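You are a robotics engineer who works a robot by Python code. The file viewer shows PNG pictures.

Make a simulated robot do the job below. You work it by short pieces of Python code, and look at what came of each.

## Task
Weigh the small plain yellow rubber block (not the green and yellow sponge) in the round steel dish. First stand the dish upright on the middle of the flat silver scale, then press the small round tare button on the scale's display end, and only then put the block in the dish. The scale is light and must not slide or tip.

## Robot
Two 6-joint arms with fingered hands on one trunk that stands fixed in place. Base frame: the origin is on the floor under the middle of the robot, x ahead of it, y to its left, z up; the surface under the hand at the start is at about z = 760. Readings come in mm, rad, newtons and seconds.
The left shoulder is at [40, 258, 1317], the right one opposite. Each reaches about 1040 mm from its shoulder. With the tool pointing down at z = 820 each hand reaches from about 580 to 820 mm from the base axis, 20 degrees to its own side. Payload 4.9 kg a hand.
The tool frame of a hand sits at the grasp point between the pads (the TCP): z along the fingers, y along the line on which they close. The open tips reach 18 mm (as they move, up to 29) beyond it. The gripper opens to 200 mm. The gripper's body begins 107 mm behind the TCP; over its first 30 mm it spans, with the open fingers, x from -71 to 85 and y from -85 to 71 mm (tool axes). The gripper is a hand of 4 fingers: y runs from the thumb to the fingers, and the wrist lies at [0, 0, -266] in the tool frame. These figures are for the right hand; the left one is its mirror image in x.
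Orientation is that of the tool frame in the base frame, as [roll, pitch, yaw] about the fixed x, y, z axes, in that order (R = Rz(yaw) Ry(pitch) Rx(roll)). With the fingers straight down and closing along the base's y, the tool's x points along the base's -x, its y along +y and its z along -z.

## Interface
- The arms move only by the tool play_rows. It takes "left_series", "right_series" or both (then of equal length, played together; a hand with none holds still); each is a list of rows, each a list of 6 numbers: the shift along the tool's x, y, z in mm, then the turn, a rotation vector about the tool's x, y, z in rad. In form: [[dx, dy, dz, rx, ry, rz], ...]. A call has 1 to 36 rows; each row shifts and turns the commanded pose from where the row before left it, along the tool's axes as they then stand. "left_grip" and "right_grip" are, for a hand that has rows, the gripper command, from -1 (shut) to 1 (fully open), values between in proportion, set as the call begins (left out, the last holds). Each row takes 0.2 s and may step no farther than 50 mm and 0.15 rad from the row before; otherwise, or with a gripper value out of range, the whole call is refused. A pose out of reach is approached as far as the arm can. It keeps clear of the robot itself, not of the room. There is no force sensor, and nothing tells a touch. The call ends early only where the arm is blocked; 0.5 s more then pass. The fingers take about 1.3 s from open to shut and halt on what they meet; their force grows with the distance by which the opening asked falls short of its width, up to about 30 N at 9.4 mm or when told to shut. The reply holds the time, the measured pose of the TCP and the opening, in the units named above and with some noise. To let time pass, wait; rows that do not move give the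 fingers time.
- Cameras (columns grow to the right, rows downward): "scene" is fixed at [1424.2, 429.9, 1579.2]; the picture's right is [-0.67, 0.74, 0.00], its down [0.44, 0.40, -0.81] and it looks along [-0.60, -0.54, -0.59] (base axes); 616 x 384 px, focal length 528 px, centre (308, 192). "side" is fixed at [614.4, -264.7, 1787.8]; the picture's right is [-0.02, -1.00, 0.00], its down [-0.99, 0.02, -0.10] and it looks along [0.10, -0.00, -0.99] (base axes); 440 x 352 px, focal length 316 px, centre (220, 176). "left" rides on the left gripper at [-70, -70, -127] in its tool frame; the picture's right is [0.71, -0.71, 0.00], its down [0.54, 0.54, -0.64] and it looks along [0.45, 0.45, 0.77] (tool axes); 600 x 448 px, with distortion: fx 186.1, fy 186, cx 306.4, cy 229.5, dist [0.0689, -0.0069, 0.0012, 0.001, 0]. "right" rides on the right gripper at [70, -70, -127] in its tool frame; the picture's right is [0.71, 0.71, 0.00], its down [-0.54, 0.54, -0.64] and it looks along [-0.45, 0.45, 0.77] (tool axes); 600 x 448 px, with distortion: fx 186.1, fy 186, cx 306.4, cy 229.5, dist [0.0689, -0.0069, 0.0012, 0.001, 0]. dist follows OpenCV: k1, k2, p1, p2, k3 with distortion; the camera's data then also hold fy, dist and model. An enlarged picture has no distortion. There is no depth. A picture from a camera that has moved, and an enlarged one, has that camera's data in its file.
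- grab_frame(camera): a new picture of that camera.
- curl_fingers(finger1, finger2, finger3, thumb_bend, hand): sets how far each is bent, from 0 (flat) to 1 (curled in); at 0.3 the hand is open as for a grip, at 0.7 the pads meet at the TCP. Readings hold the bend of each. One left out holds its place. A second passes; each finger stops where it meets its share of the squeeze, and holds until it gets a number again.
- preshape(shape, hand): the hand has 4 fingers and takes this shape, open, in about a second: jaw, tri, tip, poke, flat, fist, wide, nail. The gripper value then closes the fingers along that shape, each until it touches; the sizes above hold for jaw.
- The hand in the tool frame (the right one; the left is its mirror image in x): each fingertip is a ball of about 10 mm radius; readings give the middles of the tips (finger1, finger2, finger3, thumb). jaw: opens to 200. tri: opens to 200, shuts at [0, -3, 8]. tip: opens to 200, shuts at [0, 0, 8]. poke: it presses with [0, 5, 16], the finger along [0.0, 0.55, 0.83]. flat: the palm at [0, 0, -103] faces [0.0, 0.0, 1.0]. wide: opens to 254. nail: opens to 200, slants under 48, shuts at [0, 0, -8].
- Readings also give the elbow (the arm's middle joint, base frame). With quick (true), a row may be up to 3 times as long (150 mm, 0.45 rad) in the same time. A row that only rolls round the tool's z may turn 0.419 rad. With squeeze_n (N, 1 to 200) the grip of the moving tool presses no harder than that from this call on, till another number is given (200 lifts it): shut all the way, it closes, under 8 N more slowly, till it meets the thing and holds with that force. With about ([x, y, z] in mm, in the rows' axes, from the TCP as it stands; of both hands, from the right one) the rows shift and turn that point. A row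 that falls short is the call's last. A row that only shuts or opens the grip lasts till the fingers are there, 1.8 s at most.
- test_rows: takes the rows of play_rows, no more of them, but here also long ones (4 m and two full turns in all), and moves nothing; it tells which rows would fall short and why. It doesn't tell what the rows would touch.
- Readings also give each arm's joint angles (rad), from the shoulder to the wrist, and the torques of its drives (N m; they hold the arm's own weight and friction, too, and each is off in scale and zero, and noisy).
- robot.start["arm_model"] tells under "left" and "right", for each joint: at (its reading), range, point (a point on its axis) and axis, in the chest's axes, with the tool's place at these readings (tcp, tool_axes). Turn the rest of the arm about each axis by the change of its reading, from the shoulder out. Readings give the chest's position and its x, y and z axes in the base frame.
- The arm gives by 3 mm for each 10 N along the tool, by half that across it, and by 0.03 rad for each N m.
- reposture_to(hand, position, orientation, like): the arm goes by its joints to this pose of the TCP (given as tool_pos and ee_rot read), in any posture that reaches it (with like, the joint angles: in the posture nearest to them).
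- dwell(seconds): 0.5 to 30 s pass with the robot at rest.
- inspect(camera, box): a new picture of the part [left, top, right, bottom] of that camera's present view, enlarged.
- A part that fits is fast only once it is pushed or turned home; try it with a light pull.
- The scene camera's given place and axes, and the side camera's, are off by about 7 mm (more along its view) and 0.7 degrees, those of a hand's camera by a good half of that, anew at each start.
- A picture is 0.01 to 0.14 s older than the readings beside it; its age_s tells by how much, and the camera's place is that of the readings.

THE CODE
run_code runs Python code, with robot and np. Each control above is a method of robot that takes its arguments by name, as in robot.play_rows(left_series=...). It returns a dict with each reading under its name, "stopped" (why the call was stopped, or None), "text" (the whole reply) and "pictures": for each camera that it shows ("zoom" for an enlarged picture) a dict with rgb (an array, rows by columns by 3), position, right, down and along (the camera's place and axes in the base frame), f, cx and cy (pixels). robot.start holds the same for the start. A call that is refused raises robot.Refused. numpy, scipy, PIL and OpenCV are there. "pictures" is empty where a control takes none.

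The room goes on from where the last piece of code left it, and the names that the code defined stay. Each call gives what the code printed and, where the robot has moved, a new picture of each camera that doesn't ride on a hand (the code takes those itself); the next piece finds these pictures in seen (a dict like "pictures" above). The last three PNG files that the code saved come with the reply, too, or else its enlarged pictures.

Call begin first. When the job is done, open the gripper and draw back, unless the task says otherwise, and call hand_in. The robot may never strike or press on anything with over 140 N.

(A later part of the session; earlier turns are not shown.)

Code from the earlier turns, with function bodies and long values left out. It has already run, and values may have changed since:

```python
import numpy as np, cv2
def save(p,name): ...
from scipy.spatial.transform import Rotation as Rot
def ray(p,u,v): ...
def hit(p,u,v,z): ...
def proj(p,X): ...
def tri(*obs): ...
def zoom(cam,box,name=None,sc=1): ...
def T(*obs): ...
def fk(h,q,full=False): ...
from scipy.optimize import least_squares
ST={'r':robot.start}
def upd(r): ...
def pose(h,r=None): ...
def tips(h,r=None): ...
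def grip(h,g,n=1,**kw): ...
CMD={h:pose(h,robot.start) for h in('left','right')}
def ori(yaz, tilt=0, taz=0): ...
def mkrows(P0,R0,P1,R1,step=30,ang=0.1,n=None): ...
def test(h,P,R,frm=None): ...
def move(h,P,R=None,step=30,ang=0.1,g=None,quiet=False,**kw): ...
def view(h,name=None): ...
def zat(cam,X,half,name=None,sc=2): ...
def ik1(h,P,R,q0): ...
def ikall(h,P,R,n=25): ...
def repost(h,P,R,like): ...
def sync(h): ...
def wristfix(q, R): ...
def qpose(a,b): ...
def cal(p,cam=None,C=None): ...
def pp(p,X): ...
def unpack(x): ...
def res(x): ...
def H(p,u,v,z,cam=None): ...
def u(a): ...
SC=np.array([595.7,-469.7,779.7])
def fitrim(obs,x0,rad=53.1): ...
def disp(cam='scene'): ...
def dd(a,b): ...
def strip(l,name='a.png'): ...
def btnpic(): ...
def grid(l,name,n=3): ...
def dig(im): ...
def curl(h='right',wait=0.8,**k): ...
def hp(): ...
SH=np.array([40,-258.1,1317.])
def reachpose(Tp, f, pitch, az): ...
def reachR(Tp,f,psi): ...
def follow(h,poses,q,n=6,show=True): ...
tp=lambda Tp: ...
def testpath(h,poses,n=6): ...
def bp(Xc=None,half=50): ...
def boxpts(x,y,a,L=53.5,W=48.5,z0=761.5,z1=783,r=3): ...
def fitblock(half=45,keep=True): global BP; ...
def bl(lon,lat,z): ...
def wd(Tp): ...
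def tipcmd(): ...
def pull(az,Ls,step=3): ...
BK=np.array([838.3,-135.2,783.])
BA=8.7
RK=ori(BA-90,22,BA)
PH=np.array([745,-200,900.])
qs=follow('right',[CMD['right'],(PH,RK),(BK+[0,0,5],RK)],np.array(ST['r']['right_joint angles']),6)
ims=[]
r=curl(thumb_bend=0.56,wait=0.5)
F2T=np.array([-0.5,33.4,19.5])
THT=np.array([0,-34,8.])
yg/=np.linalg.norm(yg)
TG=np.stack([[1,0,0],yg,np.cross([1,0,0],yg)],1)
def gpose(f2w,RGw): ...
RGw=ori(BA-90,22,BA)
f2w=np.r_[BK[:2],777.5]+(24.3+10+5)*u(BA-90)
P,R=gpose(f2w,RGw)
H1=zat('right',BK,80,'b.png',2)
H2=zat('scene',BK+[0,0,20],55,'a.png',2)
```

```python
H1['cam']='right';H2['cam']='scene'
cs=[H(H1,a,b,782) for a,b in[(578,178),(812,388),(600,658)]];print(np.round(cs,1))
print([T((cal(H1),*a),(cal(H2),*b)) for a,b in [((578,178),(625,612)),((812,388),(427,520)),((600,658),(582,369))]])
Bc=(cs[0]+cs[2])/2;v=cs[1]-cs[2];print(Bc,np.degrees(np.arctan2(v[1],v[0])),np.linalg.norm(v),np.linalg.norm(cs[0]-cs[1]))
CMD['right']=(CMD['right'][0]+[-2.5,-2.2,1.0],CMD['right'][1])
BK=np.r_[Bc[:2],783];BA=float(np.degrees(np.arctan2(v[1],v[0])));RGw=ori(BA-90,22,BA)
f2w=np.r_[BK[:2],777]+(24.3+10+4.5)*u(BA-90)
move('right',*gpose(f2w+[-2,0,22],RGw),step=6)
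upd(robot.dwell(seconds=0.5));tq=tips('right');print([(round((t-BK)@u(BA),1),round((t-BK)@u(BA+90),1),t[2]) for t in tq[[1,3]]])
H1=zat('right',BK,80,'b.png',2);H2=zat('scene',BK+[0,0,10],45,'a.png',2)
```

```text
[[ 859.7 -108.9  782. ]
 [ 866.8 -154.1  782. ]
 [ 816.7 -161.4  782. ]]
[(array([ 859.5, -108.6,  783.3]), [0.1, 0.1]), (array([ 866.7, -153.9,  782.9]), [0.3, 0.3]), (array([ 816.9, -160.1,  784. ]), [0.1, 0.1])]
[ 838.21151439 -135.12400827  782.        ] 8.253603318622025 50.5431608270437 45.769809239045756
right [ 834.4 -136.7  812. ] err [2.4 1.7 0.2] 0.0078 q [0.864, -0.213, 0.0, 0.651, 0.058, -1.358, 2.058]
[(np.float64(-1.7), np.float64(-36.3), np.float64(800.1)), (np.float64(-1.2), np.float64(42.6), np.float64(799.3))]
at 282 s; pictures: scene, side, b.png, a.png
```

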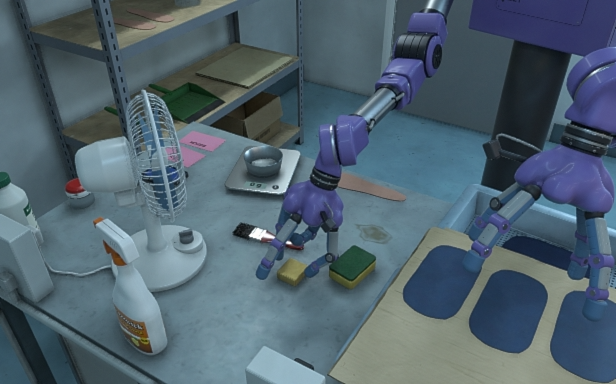

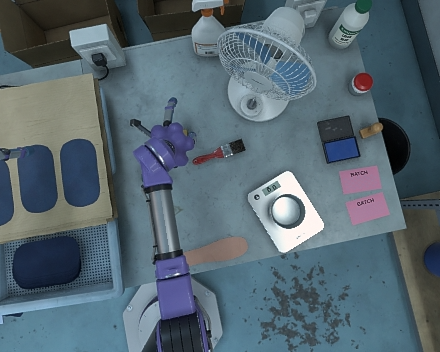

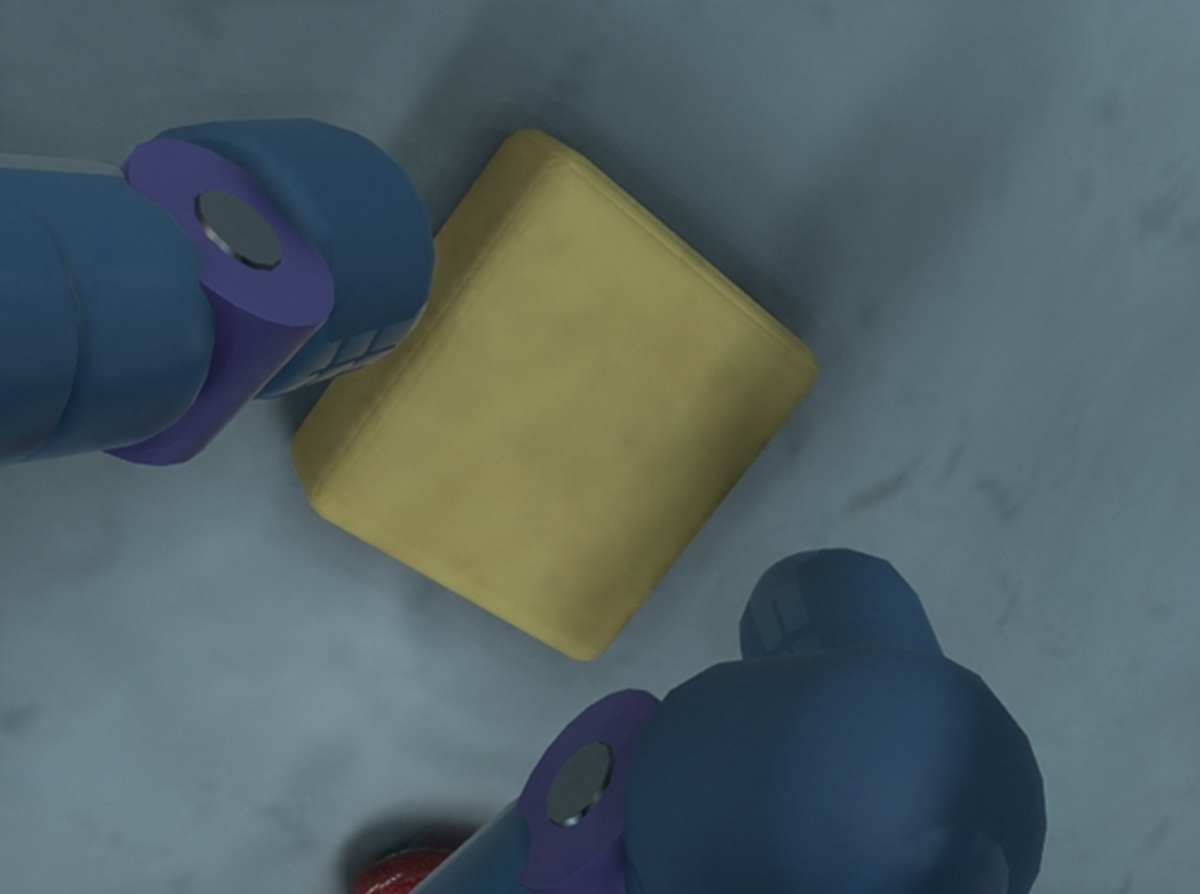

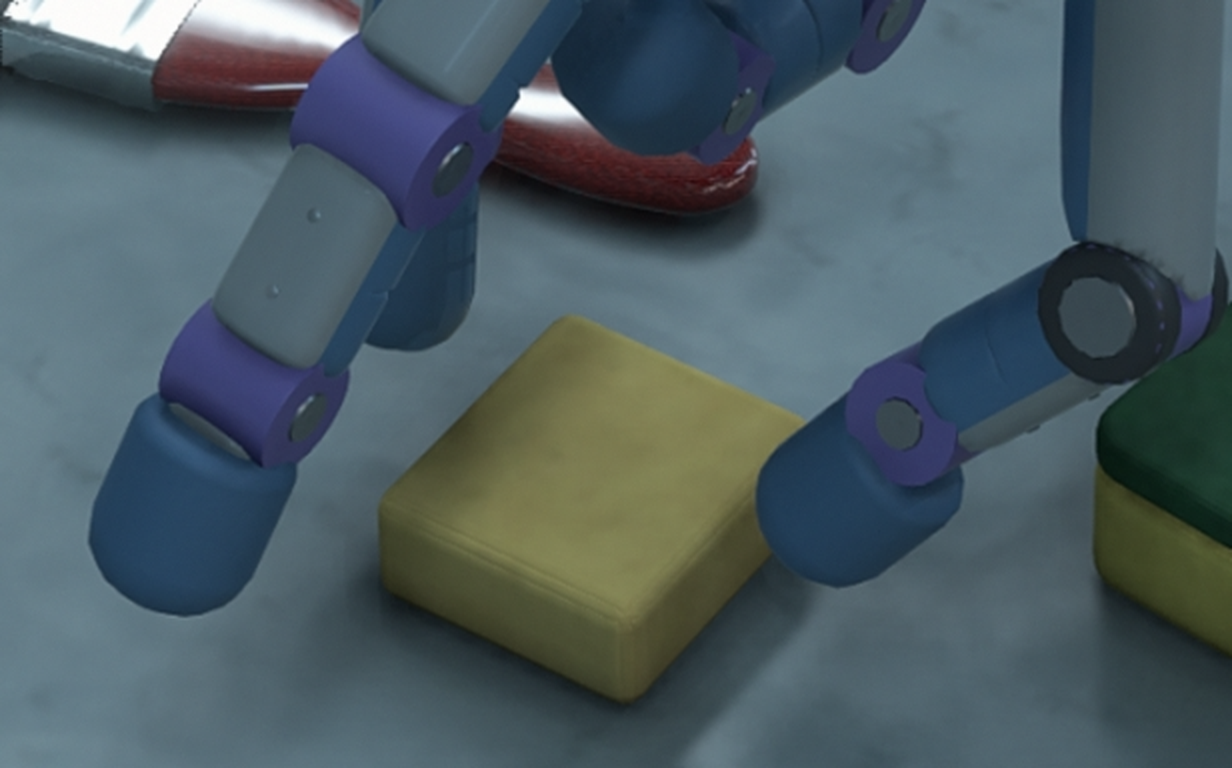

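```python
def rel():
    tq=tips('right');return [(round(float((t-BK)@u(BA)),1),round(float((t-BK)@u(BA+90)),1),float(t[2])) for t in tq[[1,3]]]
CMD['right']=(CMD['right'][0]+[1.5,1.5,0.3],CMD['right'][1])
move('right',*gpose(f2w+[0,0,10],RGw),step=4);print(rel())
move('right',*gpose(f2w+[0,0,-0.5],RGw),step=3);upd(robot.dwell(seconds=0.5));print(rel())
move('right',*gpose(f2w+[0,0,-0.5]+4.5*u(BA+90),RGw),step=2);r=upd(robot.dwell(seconds=0.5));print(rel(),r['right_fingertips'])
ims=[];bp(BK+[0,0,10],45)
for b in (0.6,0.63):
    r=curl(thumb_bend=b,wait=0.5);print(rel());bp(BK+[0,0,10],45)
grid(ims,'a.png');H1=zat('right',BK,80,'b.png',2)
```

```text
right [ 834.2 -138.8  799. ] err [ 0.2 -0.4 -0.8] 0.0078 q [0.88, -0.206, 0.0, 0.592, 0.038, -1.302, 2.051]
[(0.1, -39.0, 785.9), (0.6, 39.9, 785.1)]
right [ 832.2 -138.8  788.9] err [-1.8 -0.4 -0.4] 0.0078 q [0.885, -0.204, 0.0, 0.555, 0.024, -1.267, 2.049]
[(-1.9, -38.8, 775.7), (-1.4, 40.1, 774.9)]
right [ 834. -134.  789.] err [ 0.6 -0.1 -0.3] 0.0098 q [0.887, -0.209, 0.0, 0.553, 0.019, -1.267, 2.054]
[(0.4, -34.3, 775.7), (1.1, 44.7, 774.9)] [[110.2, 0.0, 7.6], [-0.7, 33.2, 19.5], [26.4, -0.1, -56.8], [-0.6, -44.9, 7.6]]
{'thumb_bend': 0.6} [0.3, 0.57, 1.0, 0.6] [[110.2, 0.0, 7.6], [-0.7, 33.2, 19.5], [26.4, -0.1, -56.8], [-0.2, -35.2, 8.0]]
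[(0.4, -34.2, 775.8), (0.9, 35.2, 776.3)]
{'thumb_bend': 0.63} [0.3, 0.54, 1.0, 0.63] [[110.2, 0.0, 7.6], [0.0, 38.3, 19.7], [26.4, -0.1, -56.8], [0.1, -25.4, 6.9]]
[(-0.8, -38.2, 776.5), (-1.5, 26.7, 778.8)]
at 290 s; pictures: scene, side, a.png, b.png
```

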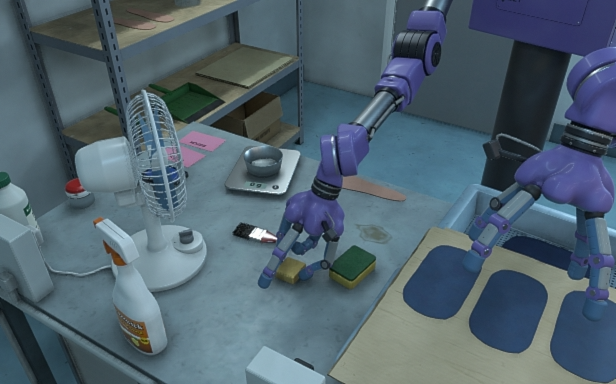

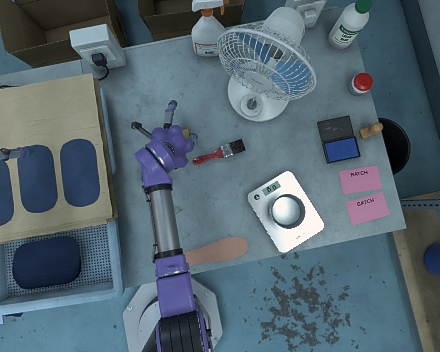

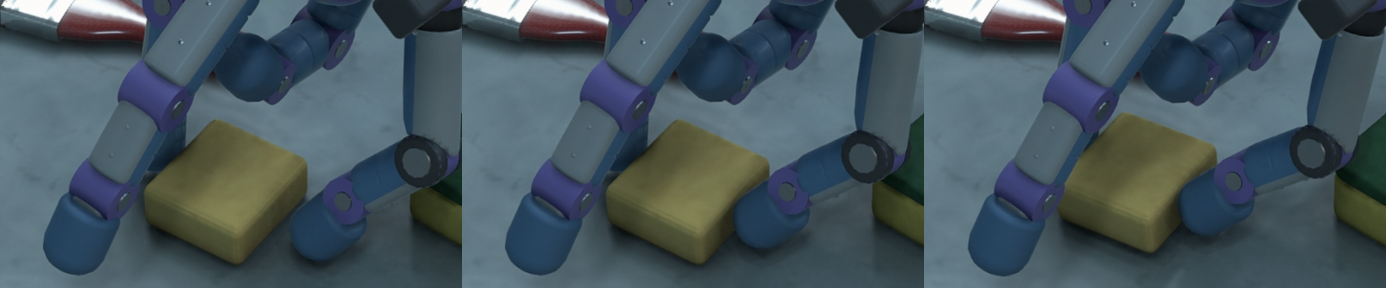

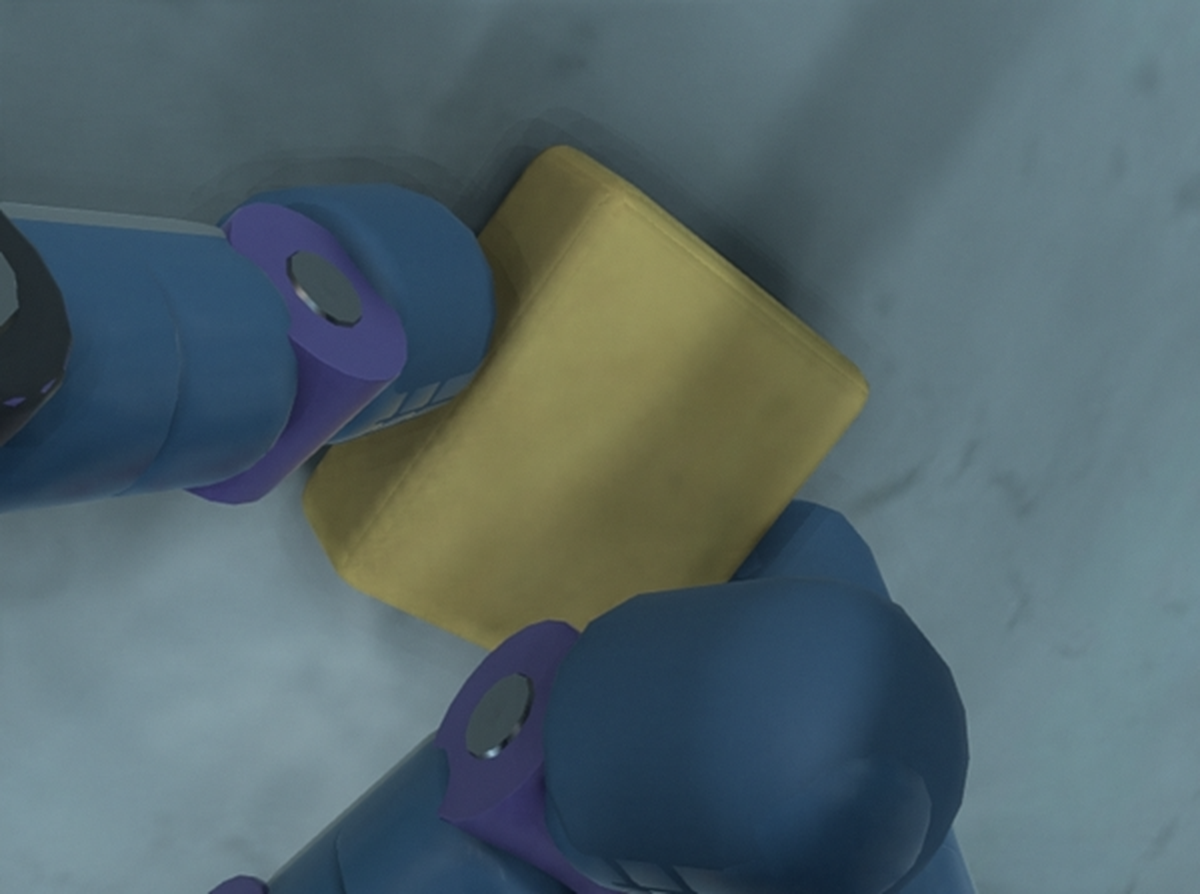

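```python
P0,R0=CMD['right'];ims=[]
def hb():
    z=zoom('right',[215,150,405,292]);ims.append(cv2.resize(np.asarray(z['rgb']).astype(np.uint8),(462,345))[28:316]);return z
hb();bp(BK+[0,0,10],45)
move('right',P0+[0,0,12],step=3);r=upd(robot.dwell(seconds=0.5));print(r['right_fingertips']);hb();bp(BK+[0,0,10],45)
r=upd(robot.dwell(seconds=4));print(r['right_fingertips']);hb();bp(BK+[0,0,10],45)
grid(ims[0::2]+ims[1::2],'a.png')
```

```text
right [ 831.7 -133.1  800.3] err [-1.7  0.8 -1. ] 0.0101 q [0.869, -0.215, 0.0, 0.614, 0.037, -1.318, 2.058]
[[110.2, 0.0, 7.6], [-1.2, 39.3, 19.3], [26.4, -0.1, -56.8], [0.2, -24.4, 6.9]]
[[110.2, 0.0, 7.6], [-1.2, 39.3, 19.3], [26.4, -0.1, -56.8], [0.2, -24.4, 6.9]]
at 295 s; pictures: scene, side, a.png
```

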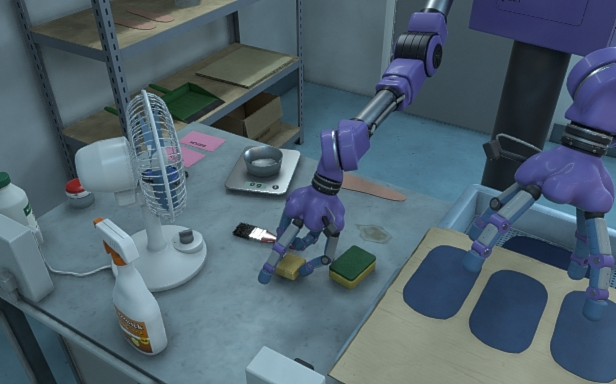

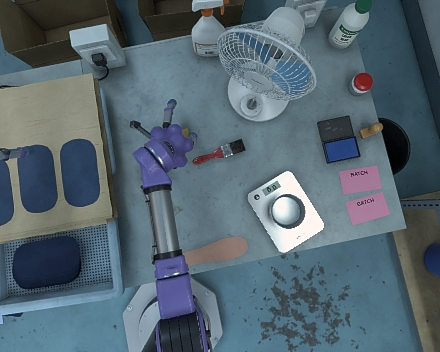

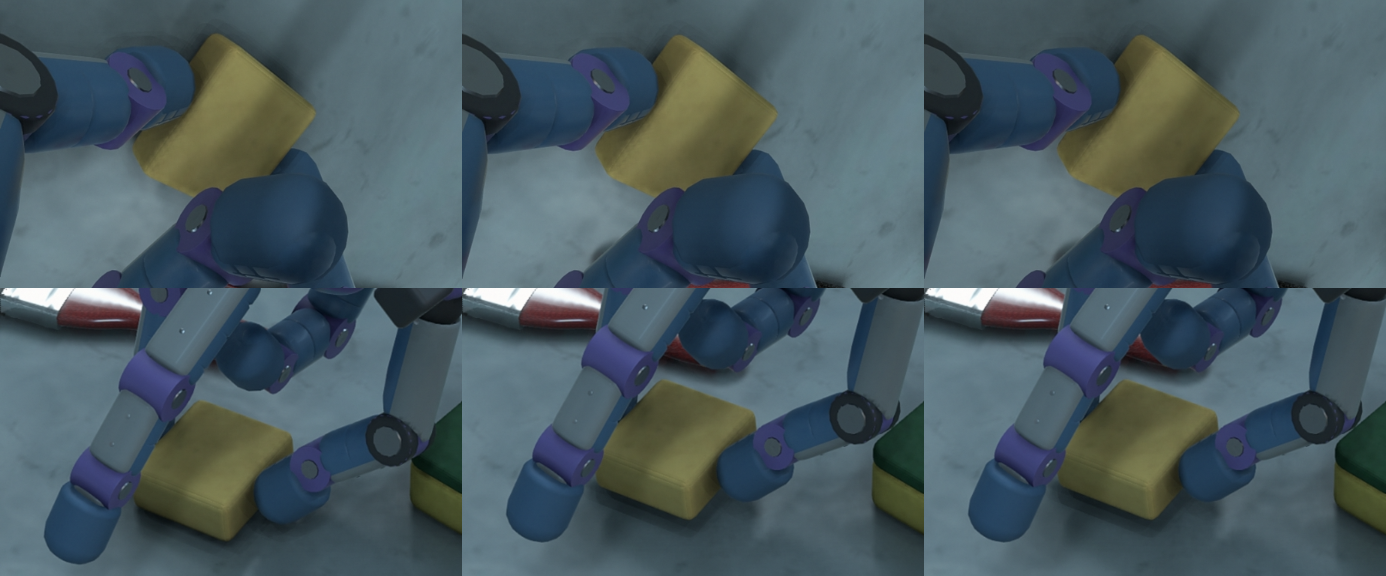

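```python
J1=zat('side',SC+[0,0,20],55,'a.png',2);J1['cam']='side'
move('right',P0+[-5,0,50],step=6)
RP=ori(BA-90,22,BA)@TG.T
RP=Rot.from_rotvec(RP[:,0]*0).as_matrix()@ori(BA-90,22,BA)   # tool without the side roll
MID=np.array([-0.5,7.5,13.1])
Pd=np.r_[SC[:2],875]-RP@MID
print(testpath('right',[(Pd,RP),(Pd-[0,0,75],RP)],14))
Pm_=np.array([720,-300,885.])
move('right',Pm_,RP,step=12,ang=0.03)
move('right',Pd,RP,step=12)
r=upd(robot.dwell(seconds=0.6));print(r['right_fingertips'],tips('right'))
J2=zat('scene',SC+[0,0,60],60,'b.png',2);J3=zoom('right',[215,150,405,292],'c.png',2);J2['cam']='scene';J3['cam']='right'
```

```text
right [ 827.6 -134.4  839.2] err [-0.8 -0.5 -0.1] 0.0025 q [0.833, -0.227, 0.0, 0.77, 0.091, -1.471, 2.073]
every row is in reach
right [ 719.9 -299.4  883.4] err [-0.1  0.6 -1.6] 0.0076 q [0.483, 0.129, 0.0, 1.487, 0.812, -1.936, 2.051]
right [ 587.1 -463.8  885.7] err [-3.1 -0.9 -1.6] 0.0076 q [0.105, 0.764, 0.0, 1.789, 1.33, -1.74, 2.114]
[[110.2, 0.0, 7.6], [-1.2, 39.3, 19.3], [26.4, -0.1, -56.8], [0.2, -24.4, 6.9]] [[ 691.1 -448.7  919.7]
 [ 599.  -501.9  867. ]
 [ 590.5 -463.8  948.1]
 [ 586.3 -439.4  879.4]]
at 305 s; pictures: scene, side, a.png, b.png, c.png
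```

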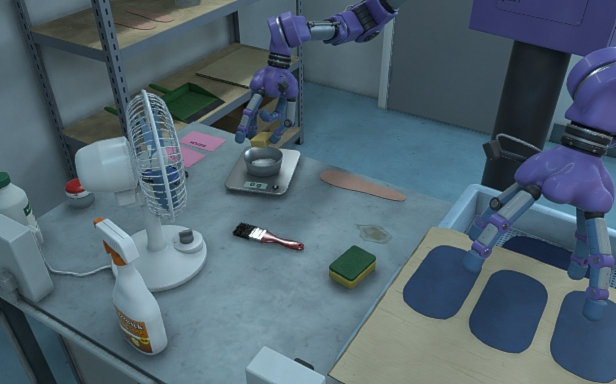

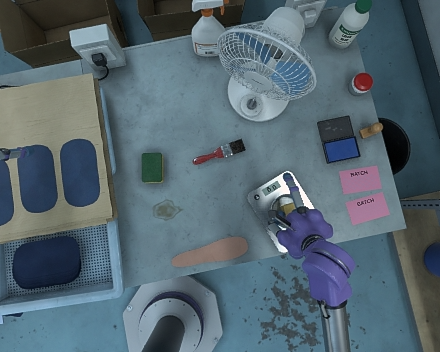

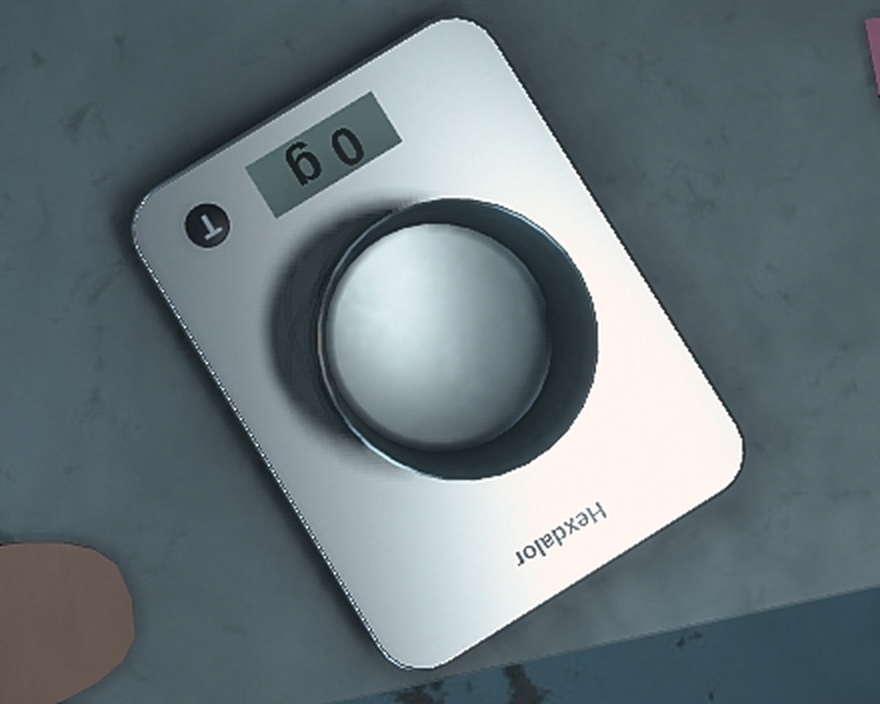

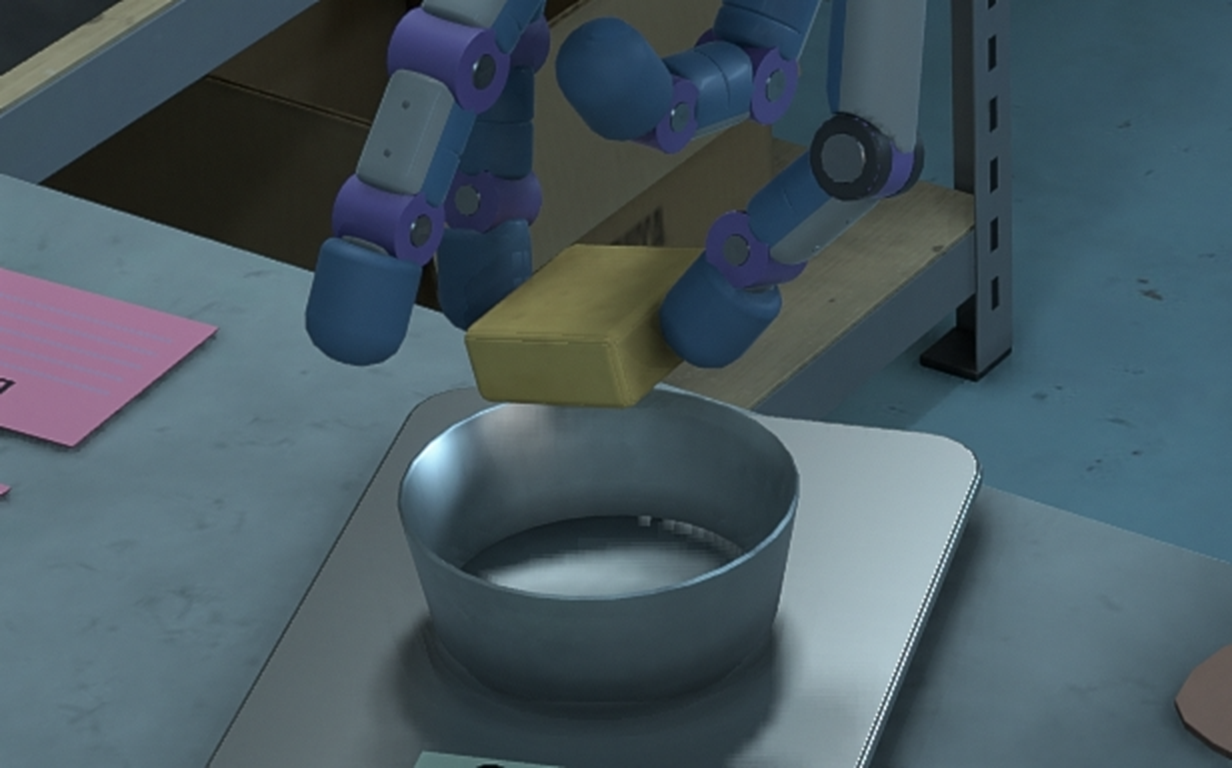

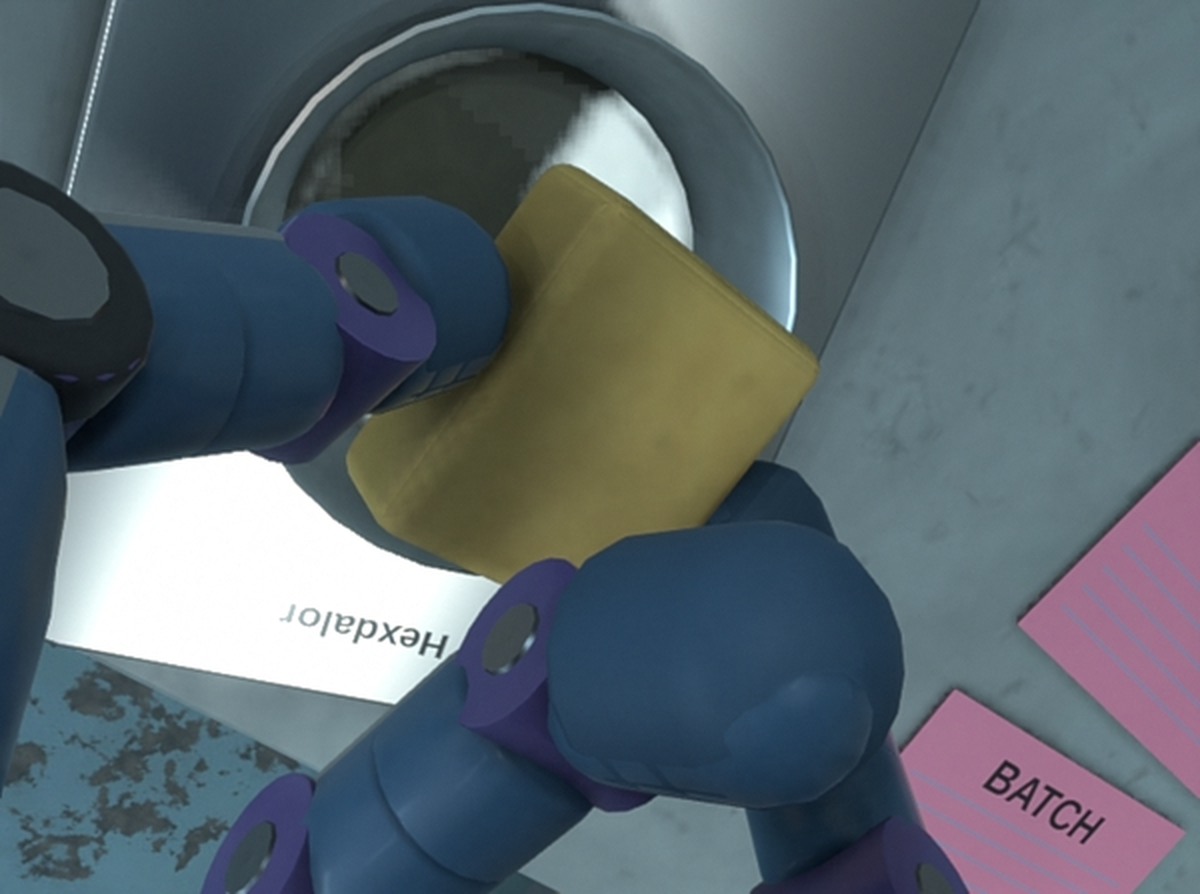

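```python
cr,nn=fitrim([(J1,[(321,340),(360,238),(460,197),(560,240),(598,338),(555,442),(465,480),(370,448)]),
(J2,[(399,500),(430,441),(490,406),(690,393),(770,432),(799,485),(750,554),(660,591),(560,598),(470,578),(415,538)]),
(J3,[(246,225),(280,145),(340,80),(430,25),(520,6),(610,18),(700,68),(765,150),(793,260),(430,564),(320,502)])],[596,-470,819,0,0])
Pm,Rm=pose('right')
hl,hw,hh=25.3,23,10
obs=[(J2,(1,1,1),613,340),(J2,(1,-1,1),468,336),(J2,(-1,-1,1),578,245),(J2,(1,1,-1),627,405),(J2,(1,-1,-1),484,399),
(J3,(1,1,1),617,206),(J3,(1,-1,1),816,368),(J3,(-1,1,1),384,522),(J3,(1,1,-1),562,167),(J3,(-1,1,-1),349,458)]
def fb(x):
    R=Rot.from_euler('xyz',x[3:6]).as_matrix();o=[]
    for p,sg,a,b in obs:
        q=cal(p);W=x[:3]+R@(np.array(sg)*[hl,hw,x[6]]);o+=list((pp(q,W)[0]-[a/2,b/2])*np.linalg.norm(W-q['position'])/q['f'])
    return o
sb=least_squares(fb,[593,-470,870,.2,0,.14,10]);print(sb.x[:3].round(1),np.degrees(sb.x[3:6]).round(1),sb.x[6],np.sqrt(np.mean(sb.fun**2)))
Bt=Rm.T@(sb.x[:3]-Pm);BRt=Rm.T@Rot.from_euler('xyz',sb.x[3:6]).as_matrix();print(Bt)
jd,e1=T((cal(J2),737,249),(cal(J3),368,283));jm,e2=T((cal(J2),843,158),(cal(J3),35,250))
jd=Rm.T@(jd-Pm);jm=Rm.T@(jm-Pm);print(jd.round(1),e1,jm.round(1),e2)
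```

```text
rim [ 597.2 -469.4  818.7] n [0.002 0.009 1.   ] tilt 0.5 rms 0.69
[ 594.3 -467.9  868.5] [13.5  1.1 12.8] 9.097277335278363 0.5014972962744468
[-0.38813832  5.00616196 18.2127086 ]
[ 11.9 -40.3 -15. ] [0.1, 0.1] [ 13.7 -67.4 -46. ] [0.2, 0.2]
at 305 s; pictures: none, as the robot has not moved
```

```python
DCn=np.array([596.5,-469.5]);ZS=779.7;ZF=ZS+3.3;ZR=ZS+39
hs=np.linspace(3,39,19);an=np.linspace(0,2*np.pi,240)
WALL=np.array([[DCn[0]+(44.3+(h-3)*7.9/36)*np.cos(a),DCn[1]+(44.3+(h-3)*7.9/36)*np.sin(a),ZS+h] for h in hs for a in an])
def segd(A,B):
    v=B-A;t=np.clip((WALL-A)@v/(v@v),0,1);return np.linalg.norm(WALL-A-np.outer(t,v),axis=1).min()
held={'th':[[0,-24.4,6.9],[0,-40.3,-15],[0,-67.4,-46]],'f2':[[-1,39.3,19.3],[0,57,-103]]}
free={'th':[[0,-34,7.8],[0,-47.5,-15.5],[0,-73,-48]],'f2':[[-1,33.2,19.5],[0,57,-103]]}
def clr(P,R,cfg):
    return {k:round(min(segd(P+R@np.array(a),P+R@np.array(b)) for a,b in zip(v[:-1],v[1:]))-10.5,1) for k,v in cfg.items()}
CORN=np.array([[a*25.8,b*23.3,c*10] for a in(1,-1) for b in(1,-1) for c in(1,-1)])
def place(phi,off):
    R=RP@Rot.from_rotvec([np.radians(phi),0,0]).as_matrix()
    W=(Bt+CORN@BRt.T)@R.T; P=np.r_[DCn,0]-R@MID*[1,1,0]+off*u(BA-90); P[2]=ZF-W[:,2].min(); return P,R,W+P
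for phi in (-10,-6,-3,0,3):
    for off in (0,3,6):
        P,R,W=place(phi,off)
        print(phi,off,'held',clr(P,R,held),'free',clr(P+6*u(BA-90),R,free),'blk tilt',np.degrees(np.arccos((R@BRt)[2,2])).round(1),'maxr',np.linalg.norm(W[:,:2]-DCn,axis=1).max().round(1),'f2 z',(P+R@held['f2'][0])[2].round(1),'com drop',(W[:,2].mean()-ZF-10).round(1))
```

```text
-10 0 held {'th': np.float64(-10.0), 'f2': np.float64(4.7)} free {'th': np.float64(-9.9), 'f2': np.float64(4.5)} blk tilt 4.1 maxr 37.7 f2 z 799.5 com drop 2.2
-10 3 held {'th': np.float64(-9.1), 'f2': np.float64(1.8)} free {'th': np.float64(-10.0), 'f2': np.float64(1.6)} blk tilt 4.1 maxr 37.9 f2 z 799.5 com drop 2.2
-10 6 held {'th': np.float64(-7.4), 'f2': np.float64(-1.1)} free {'th': np.float64(-8.4), 'f2': np.float64(-1.4)} blk tilt 4.1 maxr 39.9 f2 z 799.5 com drop 2.2
-6 0 held {'th': np.float64(-6.7), 'f2': np.float64(4.7)} free {'th': np.float64(-7.9), 'f2': np.float64(4.5)} blk tilt 7.7 maxr 38.3 f2 z 798.7 com drop 3.6
-6 3 held {'th': np.float64(-4.6), 'f2': np.float64(1.8)} free {'th': np.float64(-5.7), 'f2': np.float64(1.6)} blk tilt 7.7 maxr 37.9 f2 z 798.7 com drop 3.6
-6 6 held {'th': np.float64(-2.7), 'f2': np.float64(-1.2)} free {'th': np.float64(-3.6), 'f2': np.float64(-1.3)} blk tilt 7.7 maxr 39.9 f2 z 798.7 com drop 3.6
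-3 0 held {'th': np.float64(-3.7), 'f2': np.float64(4.7)} free {'th': np.float64(-5.1), 'f2': np.float64(4.7)} blk tilt 10.4 maxr 38.7 f2 z 798.0 com drop 4.6
-3 3 held {'th': np.float64(-1.6), 'f2': np.float64(1.8)} free {'th': np.float64(-2.7), 'f2': np.float64(1.7)} blk tilt 10.4 maxr 37.9 f2 z 798.0 com drop 4.6
-3 6 held {'th': np.float64(0.5), 'f2': np.float64(-1.1)} free {'th': np.float64(-0.4), 'f2': np.float64(-1.2)} blk tilt 10.4 maxr 39.9 f2 z 798.0 com drop 4.6
0 0 held {'th': np.float64(-1.0), 'f2': np.float64(4.8)} free {'th': np.float64(-2.4), 'f2': np.float64(4.3)} blk tilt 13.1 maxr 39.0 f2 z 797.3 com drop 5.5
0 3 held {'th': np.float64(1.3), 'f2': np.float64(1.9)} free {'th': np.float64(0.1), 'f2': np.float64(1.5)} blk tilt 13.1 maxr 37.8 f2 z 797.3 com drop 5.5
0 6 held {'th': np.float64(3.5), 'f2': np.float64(-1.0)} free {'th': np.float64(2.5), 'f2': np.float64(-1.4)} blk tilt 13.1 maxr 39.8 f2 z 797.3 com drop 5.5
3 0 held {'th': np.float64(1.6), 'f2': np.float64(4.4)} free {'th': np.float64(0.1), 'f2': np.float64(3.2)} blk tilt 15.9 maxr 39.4 f2 z 796.5 com drop 6.4
3 3 held {'th': np.float64(3.9), 'f2': np.float64(1.6)} free {'th': np.float64(2.6), 'f2': np.float64(0.4)} blk tilt 15.9 maxr 37.8 f2 z 796.5 com drop 6.4
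3 6 held {'th': np.float64(6.2), 'f2': np.float64(-1.3)} free {'th': np.float64(5.1), 'f2': np.float64(-2.4)} blk tilt 15.9 maxr 39.6 f2 z 796.5 com drop 6.4
at 305 s; pictures: none, as the robot has not moved
```

```python
PF,RF,W=place(2,2);print(PF,clr(PF,RF,held))
move('right',PF+[0,0,45],RF,step=6)
errs=[]
for h in (35,28,22):
    move('right',PF+[0,0,h],RF,step=4);upd(robot.dwell(seconds=0.5));errs.append(pose('right')[0]-CMD['right'][0])
e=np.mean(errs,0);print(e);CMD['right']=(CMD['right'][0]+e*[1,1,0],RF)
d0=disp();L=[d0]
for h in (14,9,6):
    move('right',PF+[0,0,h],RF,step=3);upd(robot.dwell(seconds=0.5));L.append(disp());e=dd(d0,L[-1]);print(h,e,clr(*pose('right'),held))
    if e>0.05: break
strip(L);zat('scene',SC+[0,0,20],60,'b.png',2);zoom('right',[190,130,430,310],'c.png',2);
```

```text
[ 591.28492958 -465.16550578  816.2765303 ] {'th': np.float64(2.3), 'f2': np.float64(2.9)}
right [ 590.  -466.4  859. ] err [-1.3 -1.2 -2.3] 0.0033 q [0.091, 0.74, 0.0, 1.73, 1.311, -1.67, 2.033]
right [ 590.1 -465.3  850. ] err [-1.2 -0.1 -1.3] 0.0052 q [0.087, 0.726, 0.0, 1.717, 1.29, -1.651, 2.014]
right [ 589.8 -465.8  842. ] err [-1.5 -0.6 -2.3] 0.0043 q [0.084, 0.714, 0.0, 1.705, 1.276, -1.639, 2.0]
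right [ 591.2 -465.8  836. ] err [-0.1 -0.6 -2.3] 0.0057 q [0.084, 0.705, 0.0, 1.693, 1.264, -1.628, 1.986]
[-0.91826292 -0.40116088 -1.7765303 ]
right [ 591.3 -466.   828.6] err [ 0.  -0.8 -1.7] 0.003 q [0.082, 0.691, 0.0, 1.681, 1.246, -1.616, 1.97]
14 0.0 {'th': np.float64(10.7), 'f2': np.float64(4.8)}
right [ 592.1 -465.6  824.2] err [ 0.8 -0.4 -1.1] 0.0043 q [0.082, 0.684, 0.0, 1.67, 1.237, -1.607, 1.96]
9 0.0 {'th': np.float64(7.9), 'f2': np.float64(4.0)}
right [ 592.8 -465.7  819.8] err [ 1.5 -0.5 -2.5] 0.0043 q [0.08, 0.679, 0.0, 1.667, 1.23, -1.602, 1.955]
6 0.031578947368421054 {'th': np.float64(5.2), 'f2': np.float64(2.9)}
at 315 s; pictures: scene, side, a.png, b.png, c.png
```

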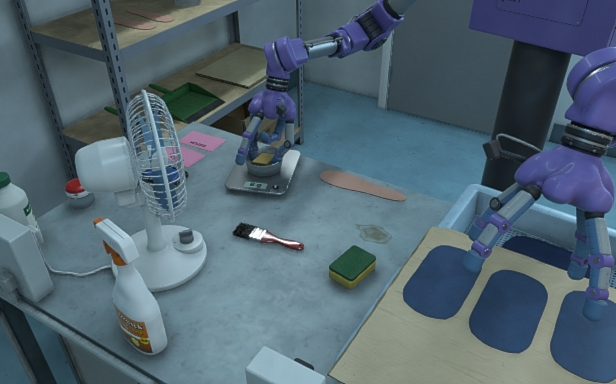

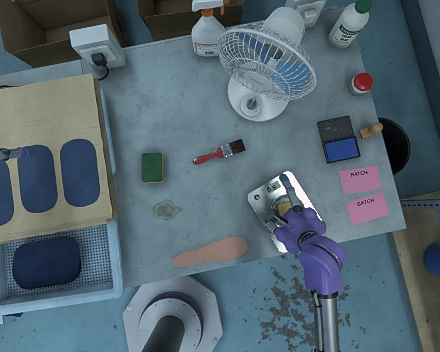

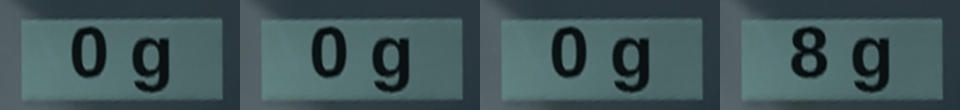

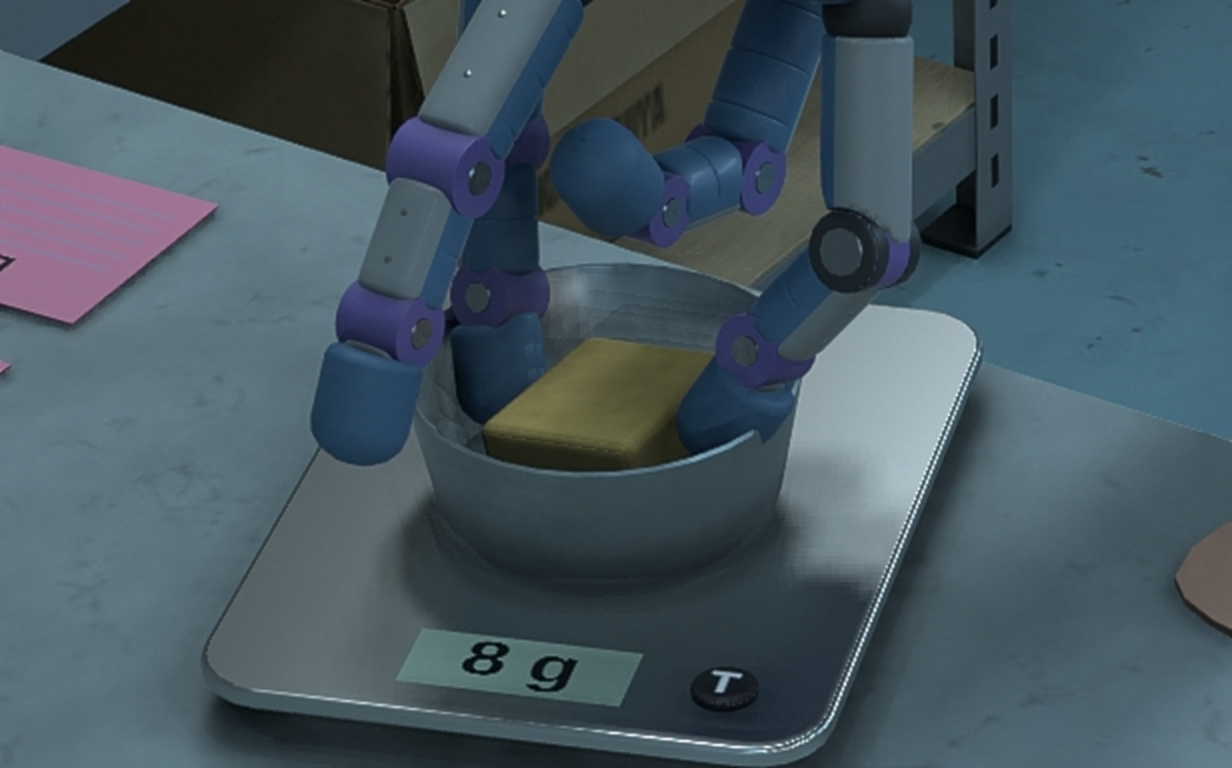

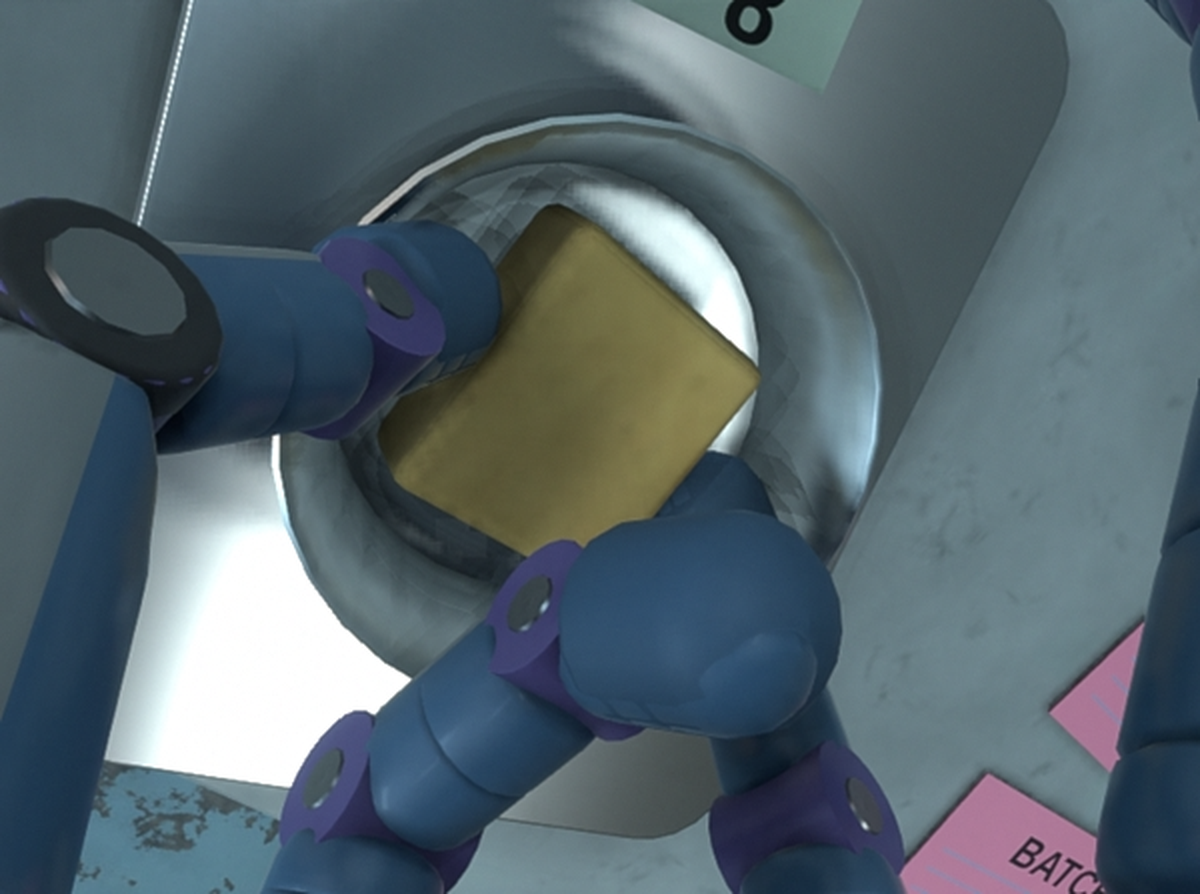

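```python
L=[];ims=[];PR=CMD['right'][0].copy()
for b,sh in ((0.62,2.5),(0.61,5),(0.60,6.5)):
    move('right',PR+sh*u(BA-90),RF,step=2,quiet=True)
    curl(thumb_bend=b,wait=0.8);L.append(disp());hb();bp(SC+[0,0,20],45)
strip(L);grid(ims[0::2]+ims[1::2],'b.png')
```

```text
{'thumb_bend': 0.62} [0.3, 0.54, 1.0, 0.62] [[110.2, 0.0, 7.6], [-0.9, 38.8, 20.2], [26.4, -0.1, -56.8], [-0.6, -27.4, 6.9]]
{'thumb_bend': 0.61} [0.3, 0.55, 1.0, 0.61] [[110.2, 0.0, 7.6], [-0.1, 37.2, 20.4], [26.4, -0.1, -56.8], [0.0, -33.7, 8.5]]
{'thumb_bend': 0.6} [0.3, 0.57, 1.0, 0.59] [[110.2, 0.0, 7.6], [0.3, 33.7, 19.1], [26.4, -0.1, -56.8], [0.3, -35.8, 7.7]]
at 322 s; pictures: scene, side, a.png, b.png
```

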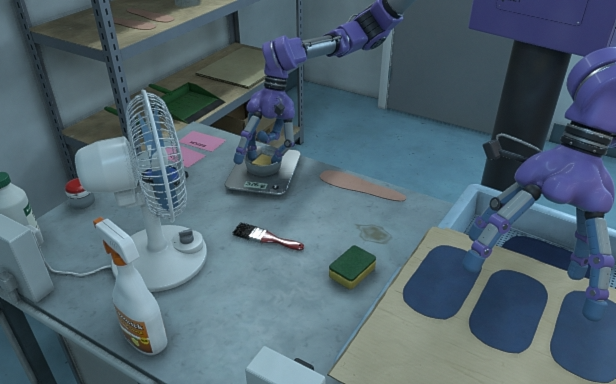

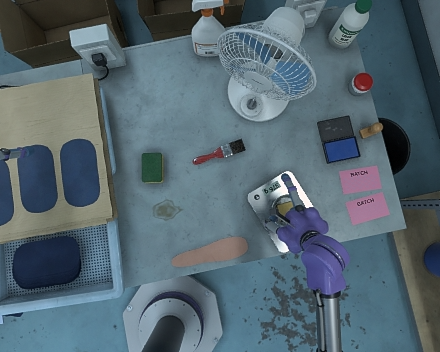

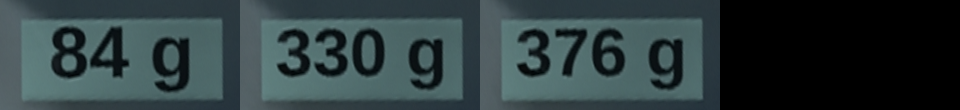

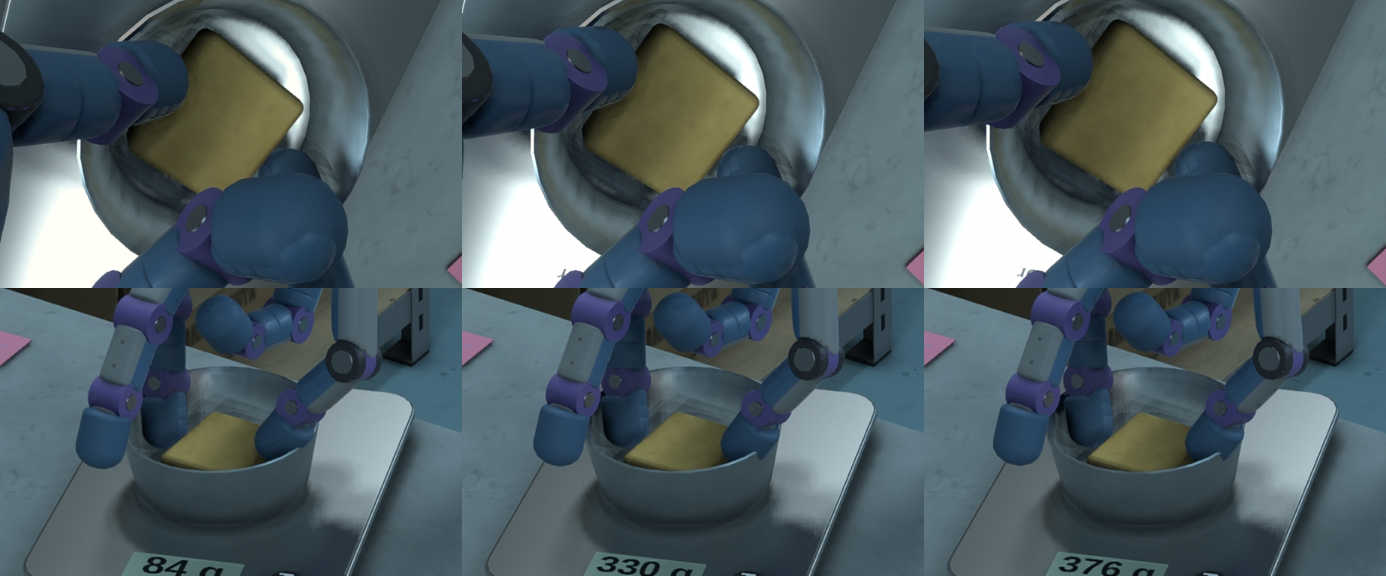

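```python
L=[];ims=[];PR=CMD['right'][0].copy()
for h in (5,12,25,60):
    move('right',PR+[0,0,h],RF,step=3 if h<30 else 10,quiet=True);upd(robot.dwell(seconds=0.6));L.append(disp());bp(SC+[0,0,20],55)
strip(L);grid(ims,'b.png',2);zoom('right',[190,60,430,240],'c.png',2);
```

```text
at 329 s; pictures: scene, side, a.png, b.png, c.png
```

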